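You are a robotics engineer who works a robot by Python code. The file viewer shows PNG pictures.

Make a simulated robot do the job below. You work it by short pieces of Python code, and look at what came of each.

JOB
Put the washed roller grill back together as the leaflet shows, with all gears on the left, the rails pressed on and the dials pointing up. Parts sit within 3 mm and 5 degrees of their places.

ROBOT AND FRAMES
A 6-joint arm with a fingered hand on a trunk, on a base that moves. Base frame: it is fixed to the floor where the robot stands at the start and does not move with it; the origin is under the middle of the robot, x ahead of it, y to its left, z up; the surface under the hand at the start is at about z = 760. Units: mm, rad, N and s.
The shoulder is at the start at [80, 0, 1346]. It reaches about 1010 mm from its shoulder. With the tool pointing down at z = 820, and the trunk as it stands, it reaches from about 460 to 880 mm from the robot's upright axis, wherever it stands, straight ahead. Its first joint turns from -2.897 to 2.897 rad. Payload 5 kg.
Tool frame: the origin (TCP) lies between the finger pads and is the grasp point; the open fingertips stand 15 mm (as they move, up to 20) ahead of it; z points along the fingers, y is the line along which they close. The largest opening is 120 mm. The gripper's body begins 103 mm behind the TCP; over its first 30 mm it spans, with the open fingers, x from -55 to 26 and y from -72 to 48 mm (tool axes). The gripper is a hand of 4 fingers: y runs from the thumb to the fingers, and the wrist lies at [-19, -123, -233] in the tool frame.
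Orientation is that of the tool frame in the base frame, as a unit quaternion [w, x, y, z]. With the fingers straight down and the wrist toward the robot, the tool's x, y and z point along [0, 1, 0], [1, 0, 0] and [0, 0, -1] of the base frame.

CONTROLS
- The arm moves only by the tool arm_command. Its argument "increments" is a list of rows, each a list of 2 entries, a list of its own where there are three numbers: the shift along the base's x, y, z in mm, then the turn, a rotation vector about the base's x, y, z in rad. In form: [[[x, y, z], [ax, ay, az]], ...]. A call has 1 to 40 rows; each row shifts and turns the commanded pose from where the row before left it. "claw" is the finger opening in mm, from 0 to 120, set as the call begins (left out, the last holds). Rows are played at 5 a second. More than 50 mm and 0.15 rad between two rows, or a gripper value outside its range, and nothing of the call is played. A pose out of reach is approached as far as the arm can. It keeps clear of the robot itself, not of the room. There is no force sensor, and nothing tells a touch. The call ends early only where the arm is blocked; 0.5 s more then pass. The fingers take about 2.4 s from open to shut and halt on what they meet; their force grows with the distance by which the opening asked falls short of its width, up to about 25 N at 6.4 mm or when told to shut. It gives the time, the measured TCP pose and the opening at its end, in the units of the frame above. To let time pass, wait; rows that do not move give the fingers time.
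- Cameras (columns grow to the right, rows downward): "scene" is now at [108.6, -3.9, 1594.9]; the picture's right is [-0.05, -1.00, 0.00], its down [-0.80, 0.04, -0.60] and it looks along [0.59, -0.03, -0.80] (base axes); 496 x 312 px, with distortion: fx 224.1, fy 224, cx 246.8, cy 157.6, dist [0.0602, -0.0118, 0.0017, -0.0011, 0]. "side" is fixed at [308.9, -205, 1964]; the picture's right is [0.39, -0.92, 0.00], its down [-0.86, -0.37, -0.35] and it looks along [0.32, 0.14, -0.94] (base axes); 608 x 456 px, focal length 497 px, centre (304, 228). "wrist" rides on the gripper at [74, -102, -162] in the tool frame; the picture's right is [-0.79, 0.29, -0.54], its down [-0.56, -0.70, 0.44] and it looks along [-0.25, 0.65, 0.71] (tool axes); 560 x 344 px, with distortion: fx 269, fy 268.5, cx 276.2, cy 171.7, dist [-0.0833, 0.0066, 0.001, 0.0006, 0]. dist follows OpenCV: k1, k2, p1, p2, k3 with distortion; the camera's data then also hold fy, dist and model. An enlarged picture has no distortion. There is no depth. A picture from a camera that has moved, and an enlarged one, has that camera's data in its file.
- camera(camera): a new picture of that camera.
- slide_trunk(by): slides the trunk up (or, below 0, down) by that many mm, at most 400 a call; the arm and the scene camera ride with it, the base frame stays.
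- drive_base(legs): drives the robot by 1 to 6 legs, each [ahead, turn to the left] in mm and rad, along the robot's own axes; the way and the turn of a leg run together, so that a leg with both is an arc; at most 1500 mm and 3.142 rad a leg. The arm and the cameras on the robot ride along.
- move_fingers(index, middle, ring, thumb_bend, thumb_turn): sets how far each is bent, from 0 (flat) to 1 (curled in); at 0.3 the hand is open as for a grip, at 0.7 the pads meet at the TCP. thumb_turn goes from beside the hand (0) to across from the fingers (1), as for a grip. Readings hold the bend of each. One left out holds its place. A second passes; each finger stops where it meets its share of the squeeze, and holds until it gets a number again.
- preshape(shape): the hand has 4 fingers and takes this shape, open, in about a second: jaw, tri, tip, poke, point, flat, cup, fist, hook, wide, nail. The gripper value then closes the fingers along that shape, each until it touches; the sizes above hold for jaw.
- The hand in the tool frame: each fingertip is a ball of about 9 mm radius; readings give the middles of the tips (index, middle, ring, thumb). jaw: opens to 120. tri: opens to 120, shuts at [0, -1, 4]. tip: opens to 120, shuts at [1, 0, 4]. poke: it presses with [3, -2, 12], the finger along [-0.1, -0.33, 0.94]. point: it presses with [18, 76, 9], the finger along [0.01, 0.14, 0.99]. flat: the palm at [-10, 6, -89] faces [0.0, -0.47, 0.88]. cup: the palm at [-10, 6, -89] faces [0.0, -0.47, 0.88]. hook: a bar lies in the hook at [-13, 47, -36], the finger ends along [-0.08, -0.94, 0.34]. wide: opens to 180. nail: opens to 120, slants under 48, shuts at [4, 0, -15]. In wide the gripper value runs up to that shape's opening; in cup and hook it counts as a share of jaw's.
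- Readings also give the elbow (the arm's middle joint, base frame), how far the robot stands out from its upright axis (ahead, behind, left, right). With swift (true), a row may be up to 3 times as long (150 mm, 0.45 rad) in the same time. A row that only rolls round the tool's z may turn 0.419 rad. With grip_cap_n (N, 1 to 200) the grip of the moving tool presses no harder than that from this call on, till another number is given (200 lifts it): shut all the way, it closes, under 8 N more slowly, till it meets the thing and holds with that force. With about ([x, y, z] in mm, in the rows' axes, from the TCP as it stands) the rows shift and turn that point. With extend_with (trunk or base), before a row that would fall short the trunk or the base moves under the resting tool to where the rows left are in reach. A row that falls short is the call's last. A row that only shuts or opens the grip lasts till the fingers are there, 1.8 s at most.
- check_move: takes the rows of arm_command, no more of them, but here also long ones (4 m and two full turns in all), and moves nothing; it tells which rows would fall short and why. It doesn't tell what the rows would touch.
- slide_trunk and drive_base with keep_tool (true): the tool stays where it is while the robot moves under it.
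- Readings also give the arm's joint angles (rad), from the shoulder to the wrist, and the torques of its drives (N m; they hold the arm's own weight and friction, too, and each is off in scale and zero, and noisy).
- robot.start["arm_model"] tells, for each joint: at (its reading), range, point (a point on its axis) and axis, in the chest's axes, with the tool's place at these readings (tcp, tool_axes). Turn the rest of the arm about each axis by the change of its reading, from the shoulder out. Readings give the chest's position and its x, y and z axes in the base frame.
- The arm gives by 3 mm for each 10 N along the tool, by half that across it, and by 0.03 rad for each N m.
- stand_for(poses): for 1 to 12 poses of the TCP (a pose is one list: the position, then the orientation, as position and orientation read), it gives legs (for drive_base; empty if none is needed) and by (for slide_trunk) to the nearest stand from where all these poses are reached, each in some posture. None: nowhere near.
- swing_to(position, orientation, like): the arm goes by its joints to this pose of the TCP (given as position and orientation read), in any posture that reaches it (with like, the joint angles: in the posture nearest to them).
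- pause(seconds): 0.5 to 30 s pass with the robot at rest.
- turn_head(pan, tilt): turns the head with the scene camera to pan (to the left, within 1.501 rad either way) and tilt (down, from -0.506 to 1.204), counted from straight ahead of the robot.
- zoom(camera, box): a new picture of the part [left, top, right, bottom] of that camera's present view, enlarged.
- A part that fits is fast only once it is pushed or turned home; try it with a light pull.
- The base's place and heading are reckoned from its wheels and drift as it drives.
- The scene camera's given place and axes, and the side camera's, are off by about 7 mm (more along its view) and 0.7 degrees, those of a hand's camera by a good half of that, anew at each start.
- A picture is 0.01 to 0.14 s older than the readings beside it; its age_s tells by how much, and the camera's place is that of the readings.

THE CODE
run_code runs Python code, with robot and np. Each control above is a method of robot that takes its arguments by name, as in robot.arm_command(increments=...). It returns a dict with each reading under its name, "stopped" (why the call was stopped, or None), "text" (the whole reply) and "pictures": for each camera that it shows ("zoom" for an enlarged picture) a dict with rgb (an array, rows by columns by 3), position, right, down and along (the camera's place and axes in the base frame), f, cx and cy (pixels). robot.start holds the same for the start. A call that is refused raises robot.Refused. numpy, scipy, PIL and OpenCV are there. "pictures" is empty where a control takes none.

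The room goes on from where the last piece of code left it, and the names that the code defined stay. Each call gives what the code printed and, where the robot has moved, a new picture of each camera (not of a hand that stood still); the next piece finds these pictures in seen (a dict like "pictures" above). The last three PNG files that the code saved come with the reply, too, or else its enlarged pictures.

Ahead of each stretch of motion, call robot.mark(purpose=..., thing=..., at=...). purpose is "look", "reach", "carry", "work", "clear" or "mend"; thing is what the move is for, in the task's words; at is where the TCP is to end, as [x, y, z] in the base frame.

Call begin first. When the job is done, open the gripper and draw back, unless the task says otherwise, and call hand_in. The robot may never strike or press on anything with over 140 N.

Request:
begin()

```text
The code runs in /workdir/runs/start0.
time: 0.0
position: [568.1, 434.6, 1072.6]
orientation: [0.0, 0.706, 0.708, 0.0]
width: 119.4
shape: jaw
bend: [0.3, 0.3, 0.3, 0.3, 0.97]
fingertips: [[8.2, 68.3, 4.6], [-13.7, 68.8, 5.2], [-35.8, 68.9, 0.6], [0.5, -68.9, 1.9]]
joint angles: [-0.85, 0.74, 0.0, 1.698, -0.504, -1.93, 0.546]
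joint torques: [-0.33, 23.92, 0.13, 6.65, -0.43, 1.45, 0.2]
elbow: [278.4, 226.2, 1071.6]
trunk travel left (down, up): [-625.0, 215.0]
robot x, y, heading: [-0.1, -0.6, -0.001]
stands out: [660.0, 296.0, 525.0, 338.0]
chest position: [1.2, 0.5, 1346.8]
chest axes: [[1.0, 0.0, -0.0001], [0.0, 1.0, -0.0002], [0.0001, 0.0002, 1.0]]
head pan, tilt: [-0.052, 0.932]
at 0 s; pictures: scene, wrist, side
```

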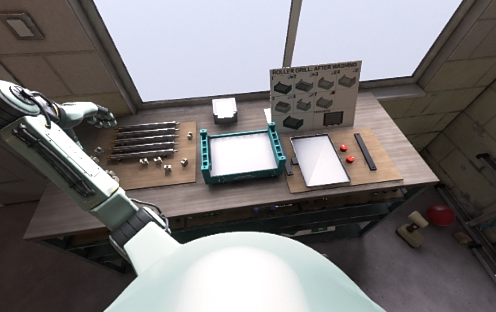

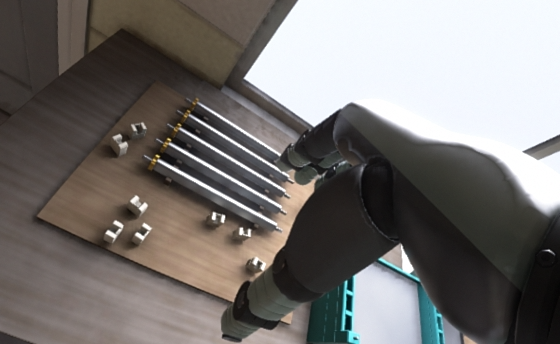

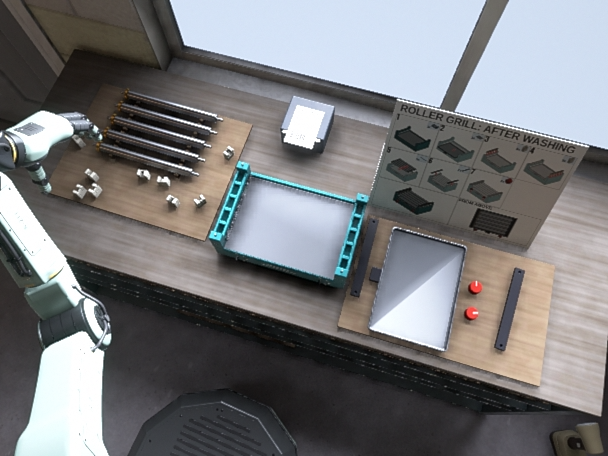

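```python
from PIL import Image
import cv2, json
def save(p,name,scale=1):
    im=Image.fromarray(p['rgb'])
    if scale!=1: im=im.resize((int(im.width*scale),int(im.height*scale)),Image.LANCZOS)
    im.save(name)
print({k:(v if k!='pictures' else None) for k,v in robot.start.items() if k!='text'})
for k,p in robot.start['pictures'].items(): print(k,{a:b for a,b in p.items() if a!='rgb'})
z=robot.zoom(camera='side',box=[365,90,595,255]); p=z['pictures']['zoom']; print(p['rgb'].shape,{a:b for a,b in p.items() if a!='rgb'})
save(p,'a.png',2)
z=robot.zoom(camera='scene',box=[262,55,368,135]); p=z['pictures']['zoom']
save(p,'b.png',2)
```

```text
{'stopped': None, 'time': 0.0, 'position': [568.1, 434.6, 1072.6], 'orientation': [0.0, 0.706, 0.708, 0.0], 'width': 119.4, 'shape': 'jaw', 'bend': [0.3, 0.3, 0.3, 0.3, 0.97], 'fingertips': [[8.2, 68.3, 4.6], [-13.7, 68.8, 5.2], [-35.8, 68.9, 0.6], [0.5, -68.9, 1.9]], 'joint angles': [-0.85, 0.74, 0.0, 1.698, -0.504, -1.93, 0.546], 'joint torques': [-0.33, 23.92, 0.13, 6.65, -0.43, 1.45, 0.2], 'elbow': [278.4, 226.2, 1071.6], 'trunk travel left (down, up)': [-625.0, 215.0], 'robot x, y, heading': [-0.1, -0.6, -0.001], 'stands out': [660.0, 296.0, 525.0, 338.0], 'chest position': [1.2, 0.5, 1346.8], 'chest axes': [[1.0, 0.0, -0.0001], [0.0, 1.0, -0.0002], [0.0001, 0.0002, 1.0]], 'head pan, tilt': [-0.052, 0.932], 'pictures': None, 'arm_model': {'at': [-0.8491, 0.74002, 0.0, 1.69786, -0.5037, -1.93033, 0.54559], 'range': [[-2.86234, 2.86234], [-1.15192, 2.16421], [0.0, 0.0], [0.03491, 2.56563], [-2.86234, 2.86234], [-2.00713, 2.00713], [-3.00197, 3.00197]], 'point': [[79.9, -0.2, 105.1], [79.9, -0.2, 0.1], [134.3, 61.6, -90.1], [280.2, 227.4, -274.4], [346.1, 302.3, -216.5], [444.9, 414.6, -40.2], [487.0, 414.6, -96.1]], 'axis': [[0.0001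, 0.0002, -1.0], [0.7507, -0.6606, 0.0], [0.0, 0.0, 0.0], [0.7507, -0.6606, 0.0], [0.4274, 0.4856, 0.7626], [0.4143, -0.8549, 0.3122], [0.6018, 0.0001, -0.7986]], 'slides': [False, False, False, False, False, False, False], 'tcp': [567.9, 434.0, -273.2], 'tool_axes': [[0.0, 1.0, 0.0001], [1.0, 0.0, 0.0], [0.0, 0.0001, -1.0]]}}
scene {'position': array([ 108.6,   -3.9, 1594.9]), 'right': array([-5.260e-02, -9.986e-01,  2.000e-04]), 'down': array([-0.8023,  0.0422, -0.5955]), 'along': array([ 0.5947, -0.0315, -0.8034]), 'f': 224.1, 'cx': 246.8, 'cy': 157.6, 'fy': 224.0, 'dist': array([ 0.0602, -0.0118,  0.0017, -0.0011,  0.    ]), 'model': 'radial', 'age_s': 0.015}
wrist {'position': array([ 466.4,  508. , 1235.4]), 'right': array([ 0.2872, -0.79  ,  0.5416]), 'down': array([-0.7011, -0.5586, -0.443 ]), 'along': array([ 0.6526, -0.2526, -0.7144]), 'f': 269.0, 'cx': 276.2, 'cy': 171.7, 'fy': 268.5, 'dist': array([-0.0833,  0.0066,  0.001 ,  0.0006,  0.    ]), 'model': 'radial', 'age_s': 0.017}
side {'position': array([ 308.9, -205. , 1964. ]), 'right': array([ 0.3927, -0.9197,  0.    ]), 'down': array([-0.8611, -0.3677, -0.3512]), 'along': array([ 0.3229,  0.1379, -0.9363]), 'f': 497.1, 'cx': 304.0, 'cy': 228.0, 'age_s': 0.022}
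(456, 608, 3) {'position': array([ 308.9, -205. , 1964. ]), 'right': array([ 0.3927, -0.9197,  0.    ]), 'down': array([-0.8611, -0.3677, -0.3512]), 'along': array([ 0.3229,  0.1379, -0.9363]), 'f': 1314.1, 'cx': -161.3, 'cy': 374.7, 'age_s': 0.022}
at 0 s; pictures: a.png, b.png
```

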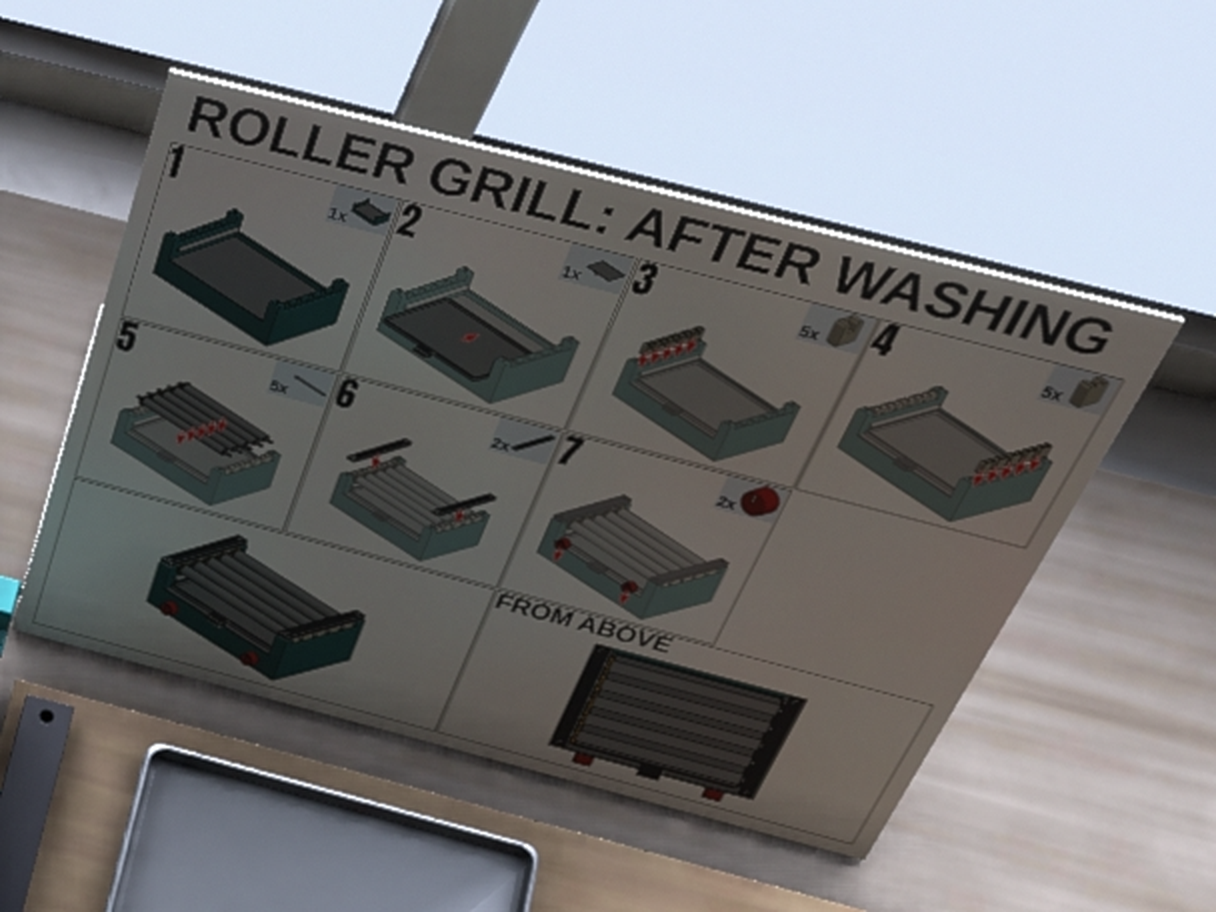

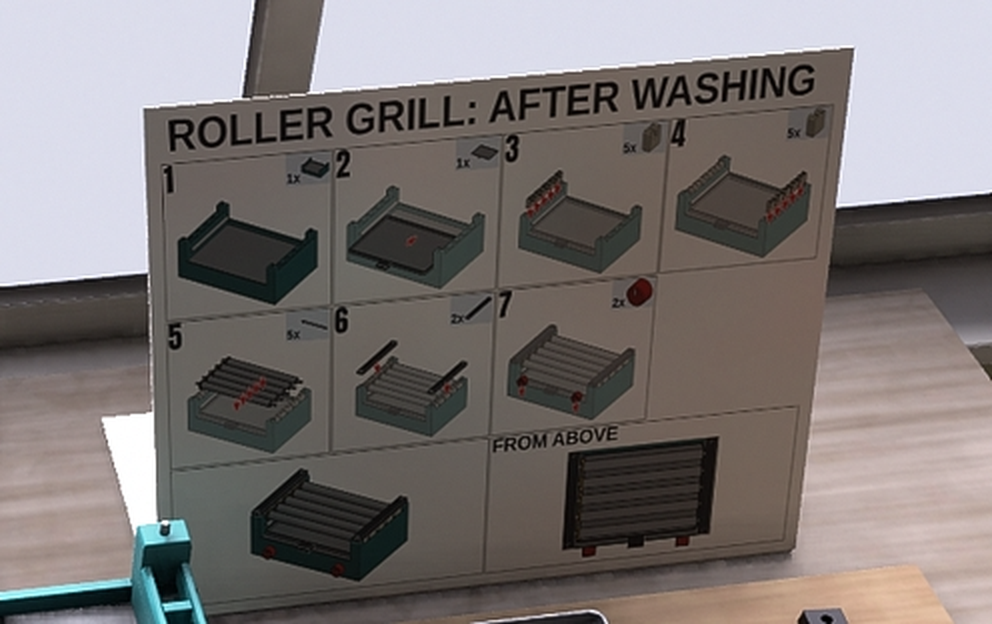

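```python
def Z(cam,box,name=None,scale=2,gamma=1.0):
    p=robot.zoom(camera=cam,box=[float(b) for b in box])['pictures']['zoom']
    if name:
        im=(255*(p['rgb']/255.)**gamma).astype(np.uint8)
        im=Image.fromarray(im); im=im.resize((int(im.width*scale),int(im.height*scale)),Image.LANCZOS); im.save(name)
    return p
Z('side',[385,110,485,185],'a.png',2,0.6)
Z('side',[475,125,580,200],'b.png',2,0.6)
Z('side',[385,160,525,245],'c.png',2,0.6);
```

```text
at 0 s; pictures: a.png, b.png, c.png
```

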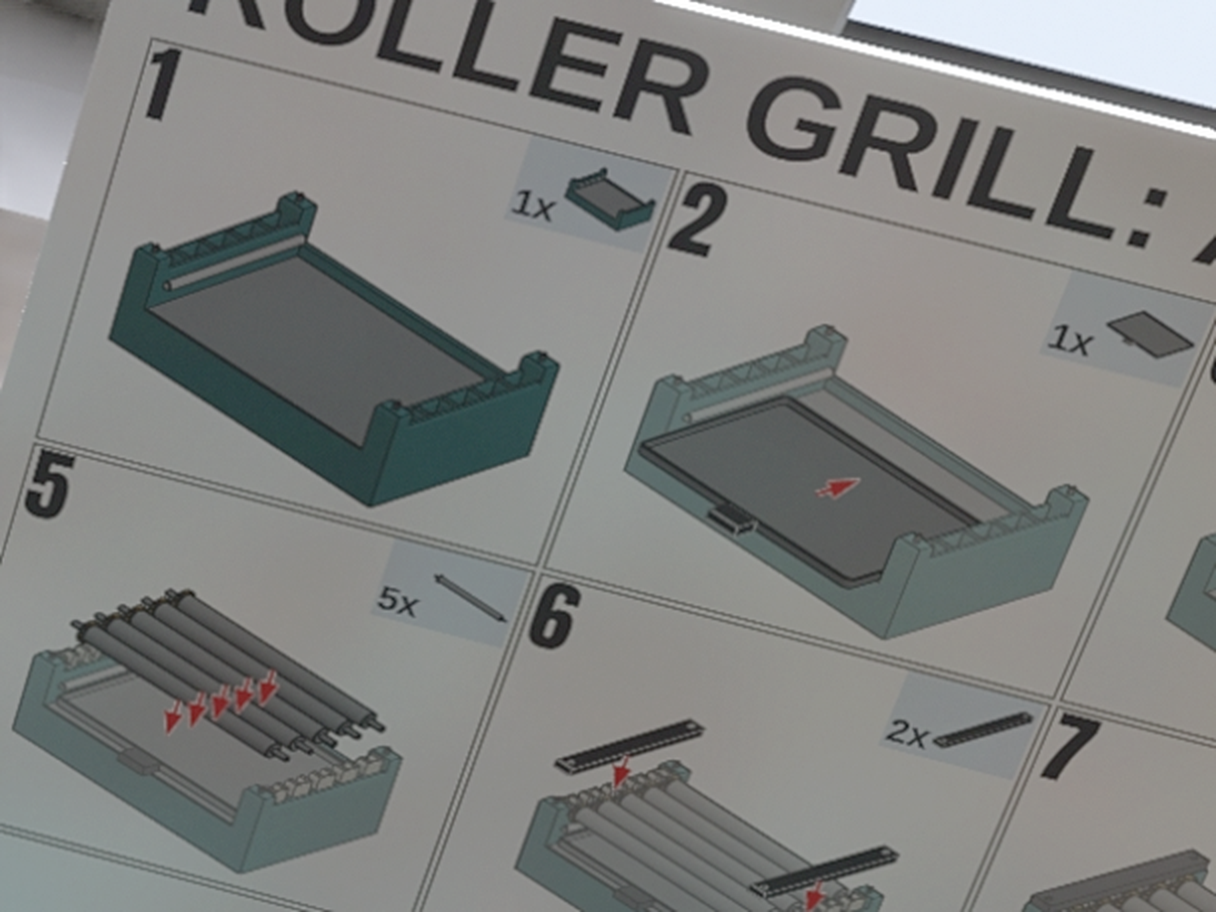

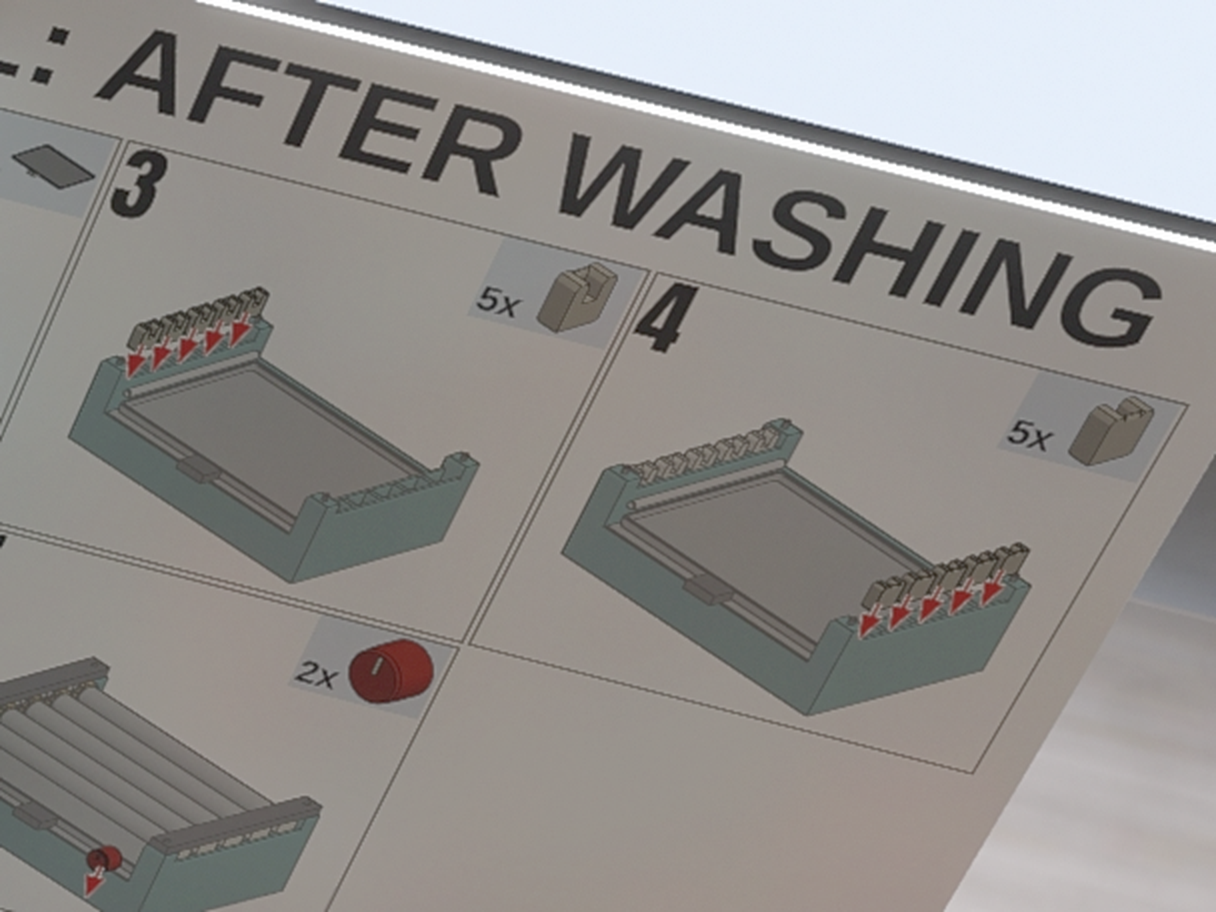

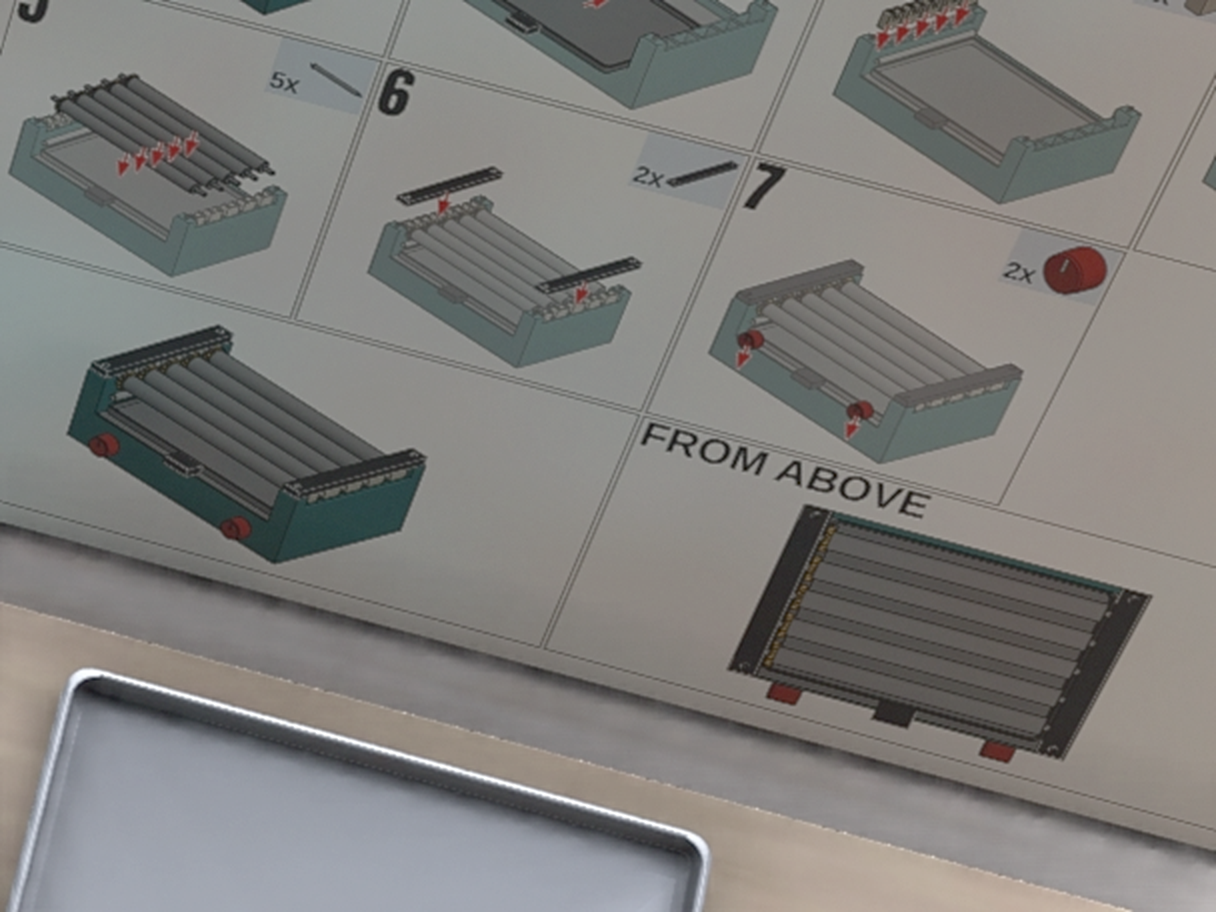

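```python
Z('side',[195,150,385,295],'a.png',2,0.8)
Z('side',[40,75,260,240],'b.png',2,0.8)
Z('side',[330,205,560,385],'c.png',2,0.8);
```

```text
at 0 s; pictures: a.png, b.png, c.png
```

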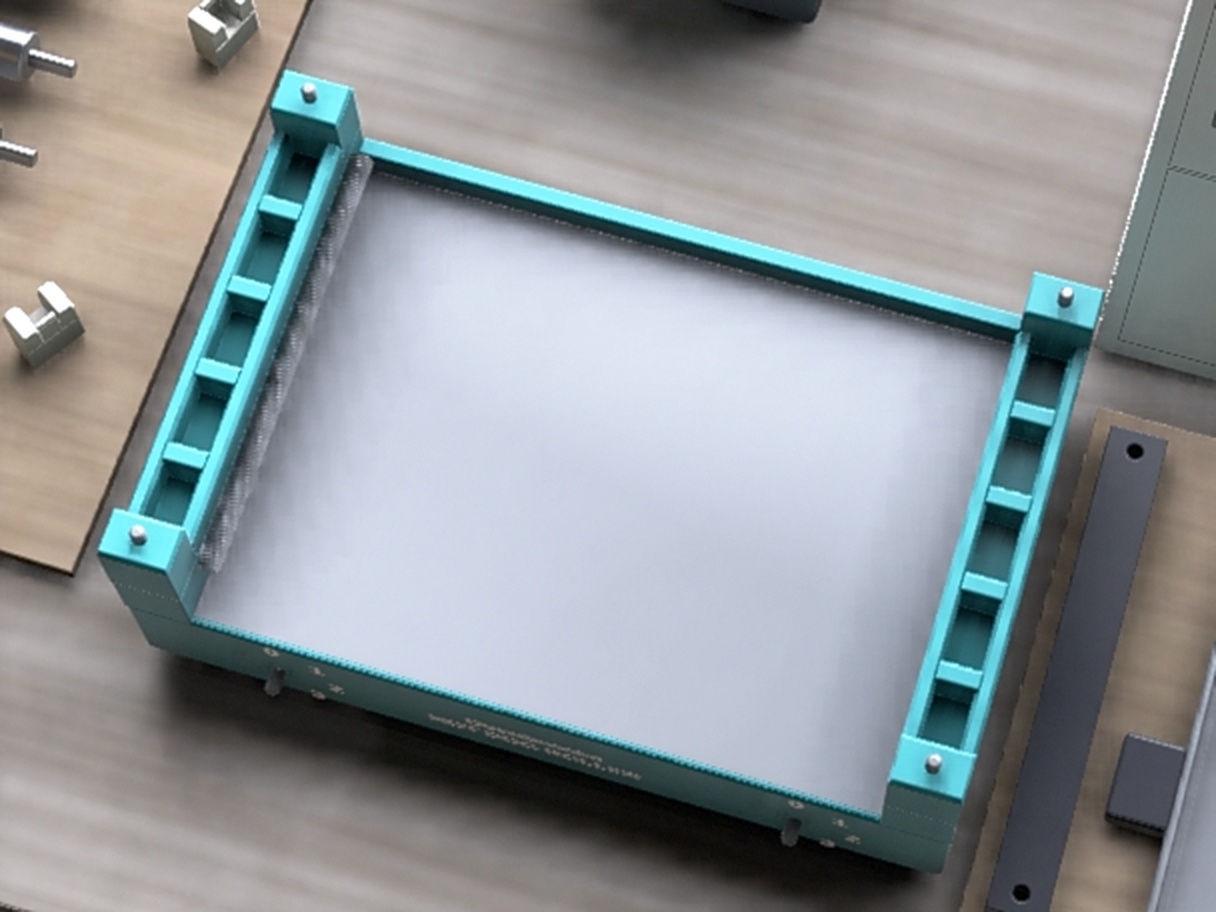

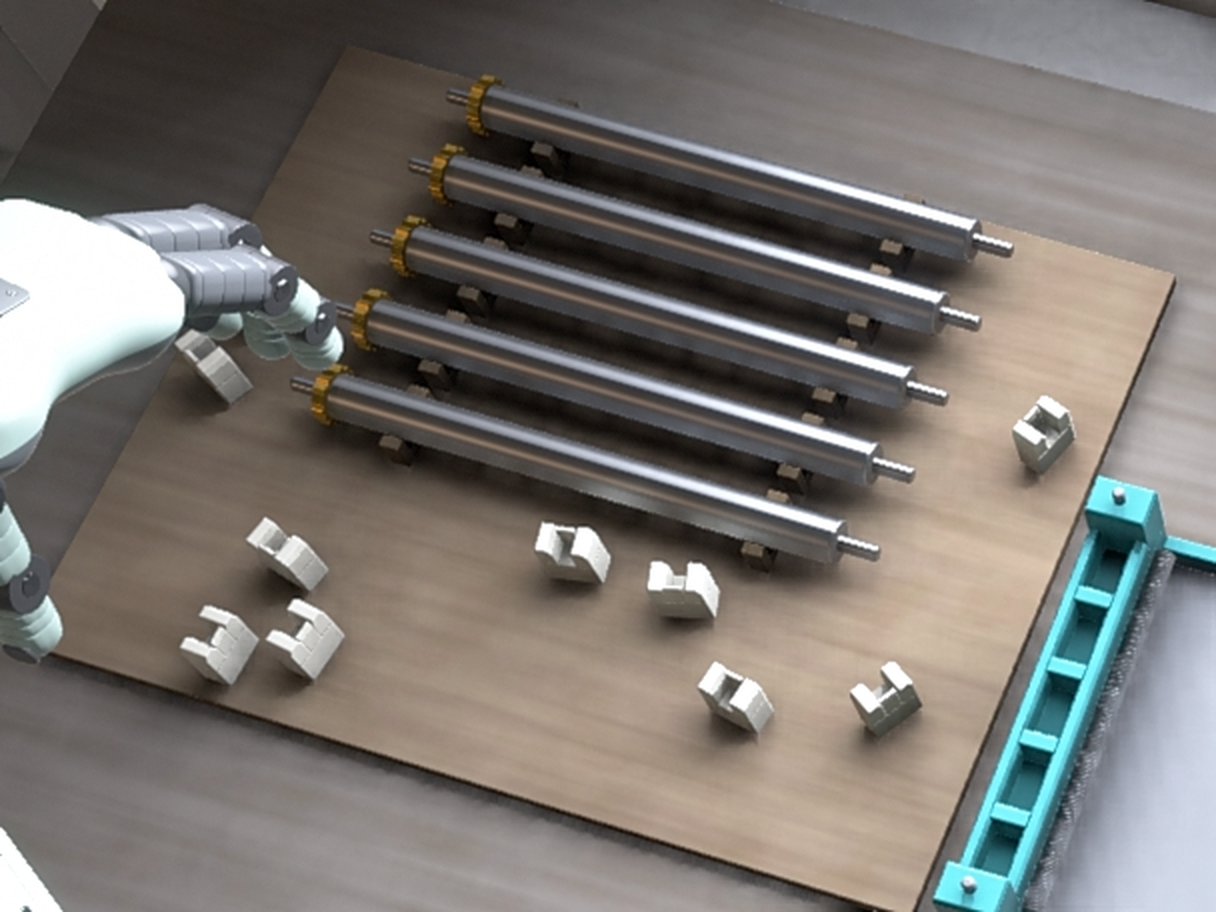

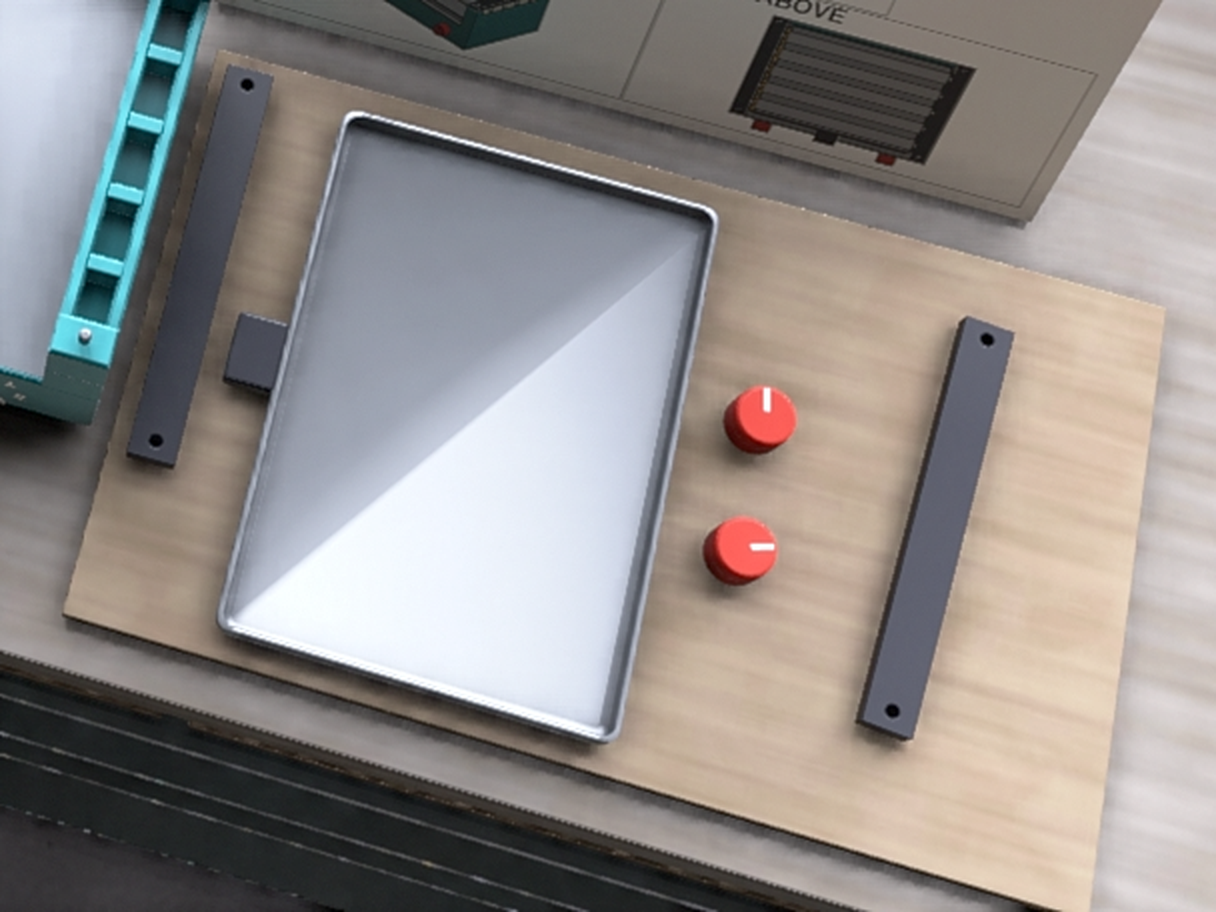

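```python
Z('scene',[190,115,300,195],'a.png',2,0.8)
Z('scene',[90,112,205,195],'b.png',2,0.8)
Z('scene',[275,120,405,200],'c.png',2,0.8);
```

```text
at 0 s; pictures: a.png, b.png, c.png
```

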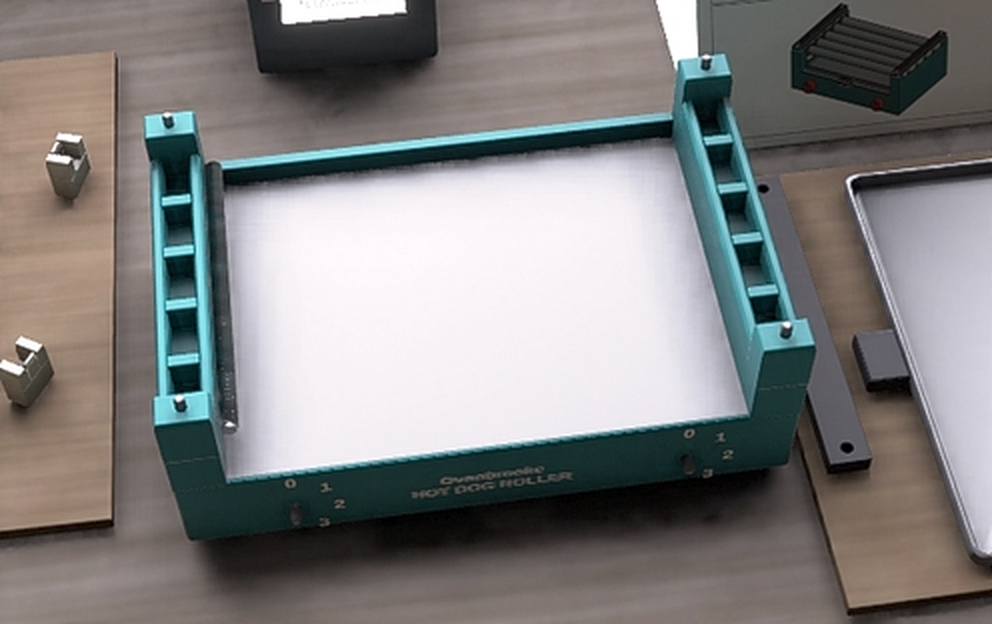

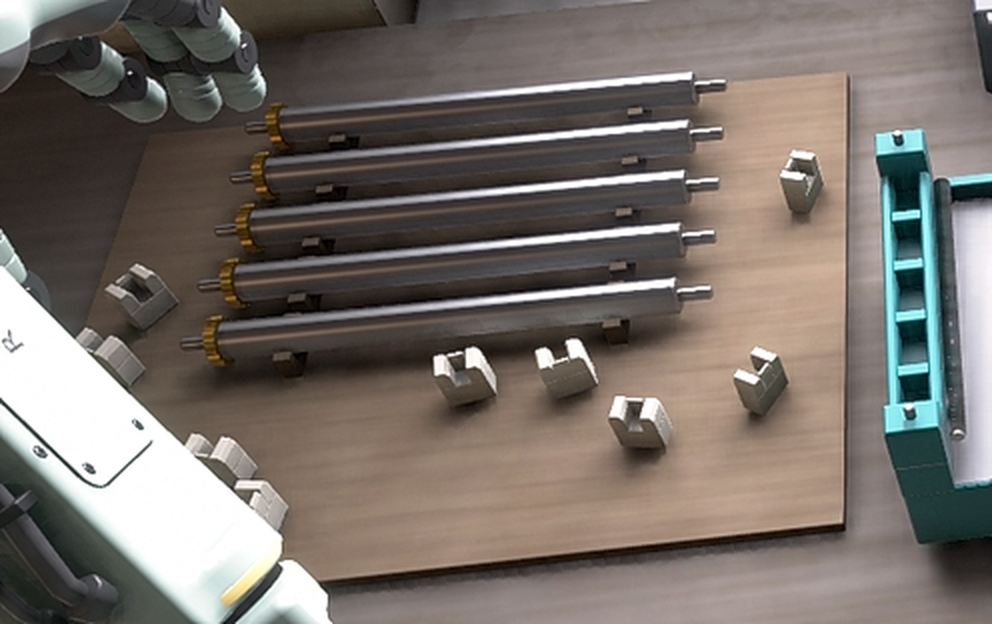

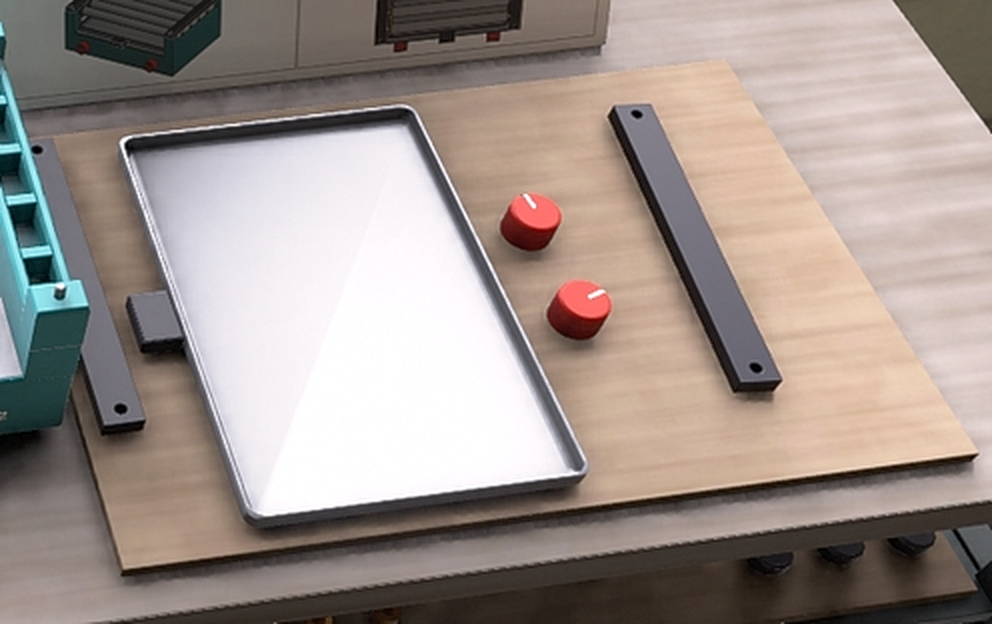

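```python
Z('side',[490,135,565,190],'a.png',2,0.6)
Z('side',[125,150,225,225],'b.png',2,0.8)
Z('wrist',[90,100,190,162],'c.png',2,0.8);
```

```text
at 0 s; pictures: a.png, b.png, c.png
```

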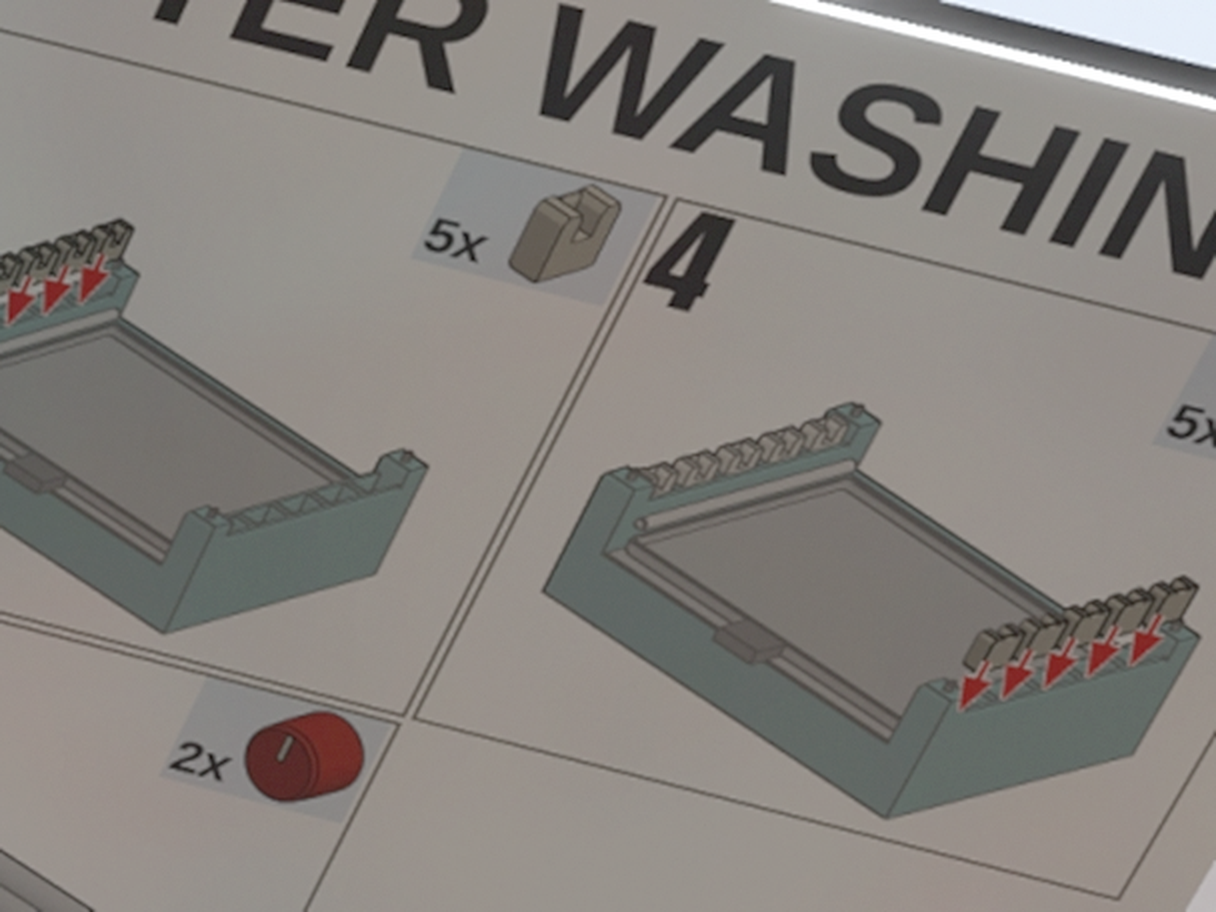

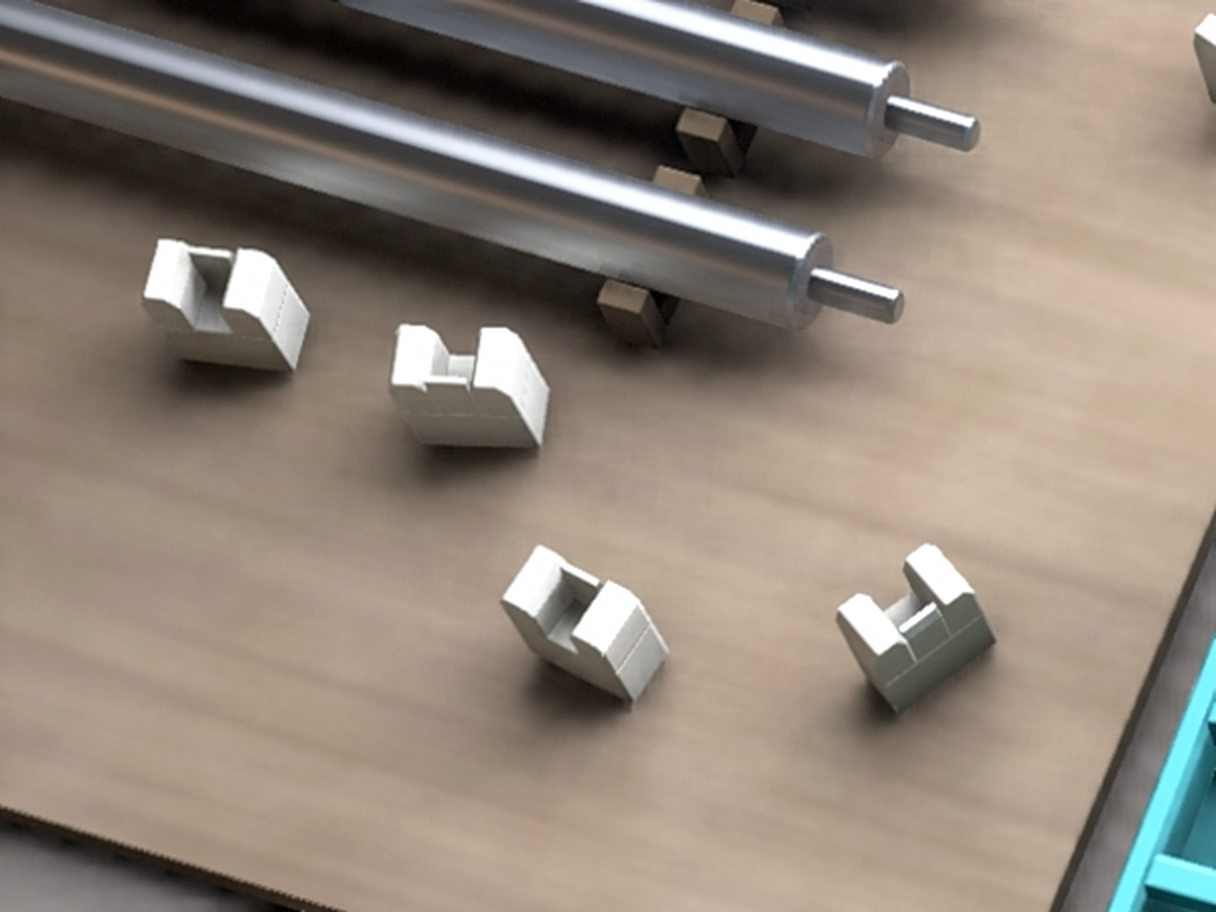

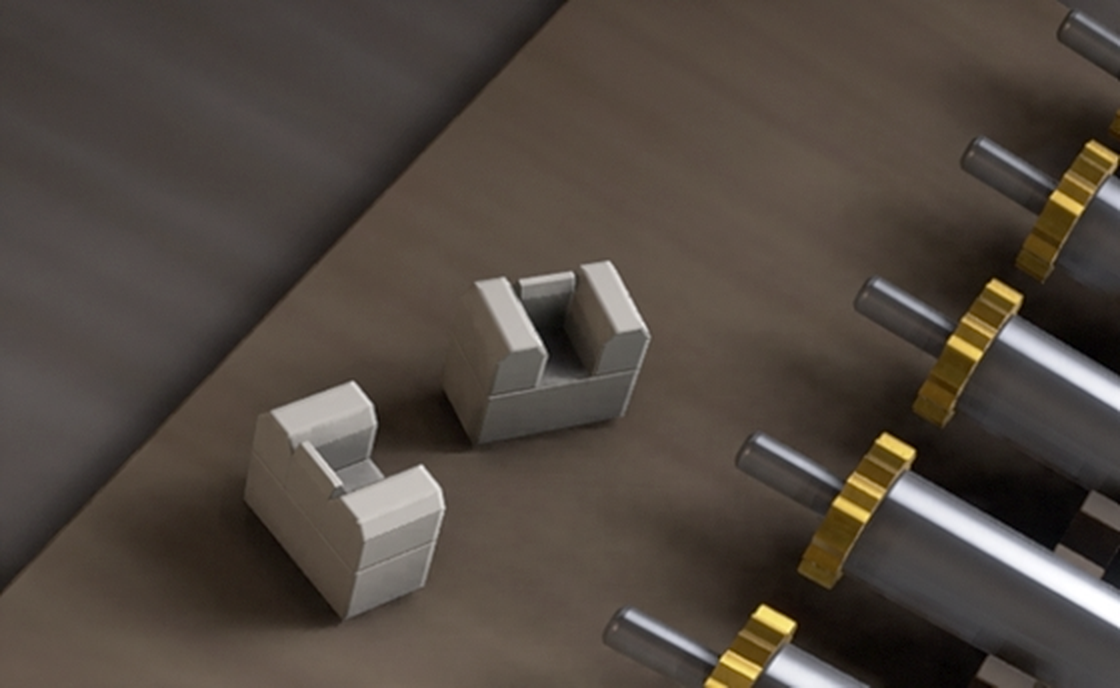

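```python
import time
from scipy.spatial.transform import Rotation as Rot
from scipy.optimize import least_squares
np.set_printoptions(precision=2,suppress=True,linewidth=160)
t=time.time()
for cam,box in [('side',[200,150,301,226]),('scene',[190,120,273,172]),('wrist',[90,100,183,157])]:
    p=Z(cam,box); print(cam,{a:b for a,b in p.items() if a!='rgb'},p['rgb'].shape,time.time()-t)
print([m for m in dir(robot) if not m.startswith('_')])
print(robot.start['text'])
```

```text
side {'position': array([ 308.9, -205. , 1964. ]), 'right': array([ 0.39, -0.92,  0.  ]), 'down': array([-0.86, -0.37, -0.35]), 'along': array([ 0.32,  0.14, -0.94]), 'f': 2982.6, 'cx': 625.0, 'cy': 468.0, 'age_s': 0.022} (456, 608, 3) 1.5617222785949707
scene {'position': array([ 108.6,   -3.9, 1594.9]), 'right': array([-0.05, -1.  ,  0.  ]), 'down': array([-0.8 ,  0.04, -0.6 ]), 'along': array([ 0.59, -0.03, -0.8 ]), 'f': 1342.3, 'cx': 338.8, 'cy': 225.1, 'age_s': 0.015} (312, 496, 3) 3.1189191341400146
wrist {'position': array([ 466.4,  508. , 1235.4]), 'right': array([ 0.29, -0.79,  0.54]), 'down': array([-0.7 , -0.56, -0.44]), 'along': array([ 0.65, -0.25, -0.71]), 'f': 1478.8, 'cx': 1078.0, 'cy': 421.1, 'age_s': 0.017} (344, 560, 3) 4.5742480754852295
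['Refused', 'start']
time: 0.0
position: [568.1, 434.6, 1072.6]
orientation: [0.0, 0.706, 0.708, 0.0]
width: 119.4
shape: jaw
bend: [0.3, 0.3, 0.3, 0.3, 0.97]
fingertips: [[8.2, 68.3, 4.6], [-13.7, 68.8, 5.2], [-35.8, 68.9, 0.6], [0.5, -68.9, 1.9]]
joint angles: [-0.85, 0.74, 0.0, 1.698, -0.504, -1.93, 0.546]
joint torques: [-0.33, 23.92, 0.13, 6.65, -0.43, 1.45, 0.2]
elbow: [278.4, 226.2, 1071.6]
trunk travel left (down, up): [-625.0, 215.0]
robot x, y, heading: [-0.1, -0.6, -0.001]
stands out: [660.0, 296.0, 525.0, 338.0]
chest position: [1.2, 0.5, 1346.8]
chest axes: [[1.0, 0.0, -0.0001], [0.0, 1.0, -0.0002], [0.0001, 0.0002, 1.0]]
head pan, tilt: [-0.052, 0.932]
at 0 s; pictures: 016_zoom.png, 017_zoom.png, 018_zoom.png
```

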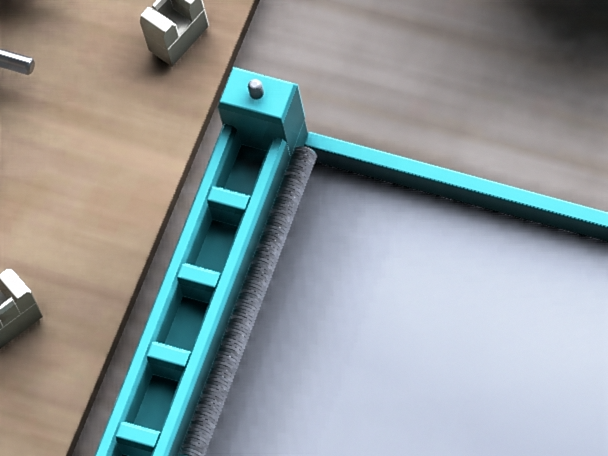

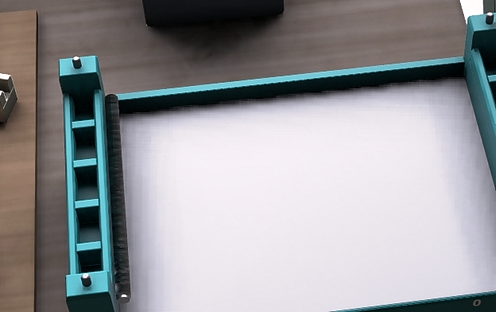

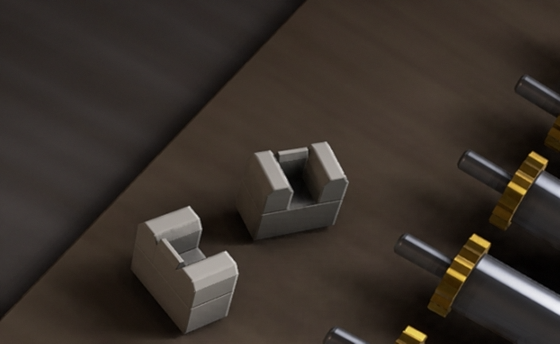

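```python
import pickle
SZ={'side':(608,456),'scene':(496,312),'wrist':(560,344)}
F0={'side':497.1,'scene':224.1,'wrist':269.0}
V={}
last=robot.start
def mosaic(cam,box,name,k=6.0):
    W,H=SZ[cam]; w,h=W/k,H/k
    nx=max(1,int(np.ceil((box[2]-box[0]-w)/(w*0.85)))+1); ny=max(1,int(np.ceil((box[3]-box[1]-h)/(h*0.85)))+1)
    xs=np.linspace(box[0],box[2]-w,nx) if nx>1 else [(box[0]+box[2]-w)/2]
    ys=np.linspace(box[1],box[3]-h,ny) if ny>1 else [(box[1]+box[3]-h)/2]
    tiles=[]
    for y in ys:
        for x in xs:
            x=min(max(x,0),W-w); y=min(max(y,0),H-h)
            tiles.append(robot.zoom(camera=cam,box=[float(x),float(y),float(x+w),float(y+h)])['pictures']['zoom'])
    f=F0[cam]*k
    # pixel index i has its centre at i+0.5 in cx coordinates
    u0=min(-t['cx']/t['f']*f for t in tiles); v0=min(-t['cy']/t['f']*f for t in tiles)
    u1=max((W-t['cx'])/t['f']*f for t in tiles); v1=max((H-t['cy'])/t['f']*f for t in tiles)
    MW,MH=int(u1-u0),int(v1-v0); acc=np.zeros((MH,MW,3),np.float32); wt=np.zeros((MH,MW),np.float32)
    yy,xx=np.mgrid[0:H,0:W]; ww=np.minimum(np.minimum(xx,W-1-xx),np.minimum(yy,H-1-yy)).astype(np.float32); ww=np.minimum(ww,20)**2+1e-3*(ww>0)
    for t in tiles:
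        s=f/t['f']
        M=np.array([[s,0,(0.5-t['cx'])*s-u0-0.5],[0,s,(0.5-t['cy'])*s-v0-0.5]])
        a=cv2.warpAffine(t['rgb'].astype(np.float32),M,(MW,MH),flags=cv2.INTER_CUBIC); b=cv2.warpAffine(ww,M,(MW,MH))
        acc+=a*b[...,None]; wt+=b
    img=np.clip(acc/np.maximum(wt,1e-6)[...,None],0,255).astype(np.uint8)
    t=tiles[0]
    R=np.array([t['right'],t['down'],t['along']]).T; U,_,Vt=np.linalg.svd(R); R=U@Vt
    v=dict(cam=cam,rgb=img,f=f,cx=-u0,cy=-v0,R0=R,p0=np.array(t['position']),name=name,state={k_:v_ for k_,v_ in last.items() if k_ not in('pictures','text')})
    V[name]=v
    return v
def crop(v,box,name,scale=1,gamma=0.8,grid=True,draw=None):
    if isinstance(v,str): v=V[v]
    from PIL import ImageDraw
    if box is None: box=[0,0,v['rgb'].shape[1],v['rgb'].shape[0]]
    box=[int(b) for b in box]
    im=Image.fromarray((255*(v['rgb']/255.)**gamma).astype(np.uint8)).crop(box)
    im=im.resize((int(im.width*scale),int(im.height*scale)),Image.LANCZOS)
    d=ImageDraw.Draw(im)
    if grid:
        st=[s for s in (10,20,50,100,200,500) if s*scale>=60][0]
        for x in range((box[0]//st+1)*st,box[2],st):
            X=(x-box[0])*scale; d.line([X,0,X,8],fill=(255,255,0)); d.text((X+2,8),str(x),fill=(255,255,0))
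        for y in range((box[1]//st+1)*st,box[3],st):
            Y=(y-box[1])*scale; d.line([0,Y,8,Y],fill=(255,255,0)); d.text((10,Y-5),str(y),fill=(255,255,0))
    if draw: draw(d,lambda uv:((np.asarray(uv)-np.array(box[:2]))*scale))
    if name: im.save(name)
    return im
t=time.time()
mosaic('side',[0,70,570,395],'side0'); mosaic('scene',[60,90,410,205],'scene0'); mosaic('wrist',[30,70,460,344],'wrist0')
print(time.time()-t,[(k,v['rgb'].shape) for k,v in V.items()])
crop('side0',None,'a.png',0.45);crop('scene0',None,'b.png',0.7);crop('wrist0',None,'c.png',0.55)
pickle.dump(V,open('V.pkl','wb'))
```

```text
166.41969394683838 [('side0', (1950, 3420, 3)), ('scene0', (688, 2057, 3)), ('wrist0', (1853, 2890, 3))]
at 0 s; pictures: a.png, b.png, c.png
```

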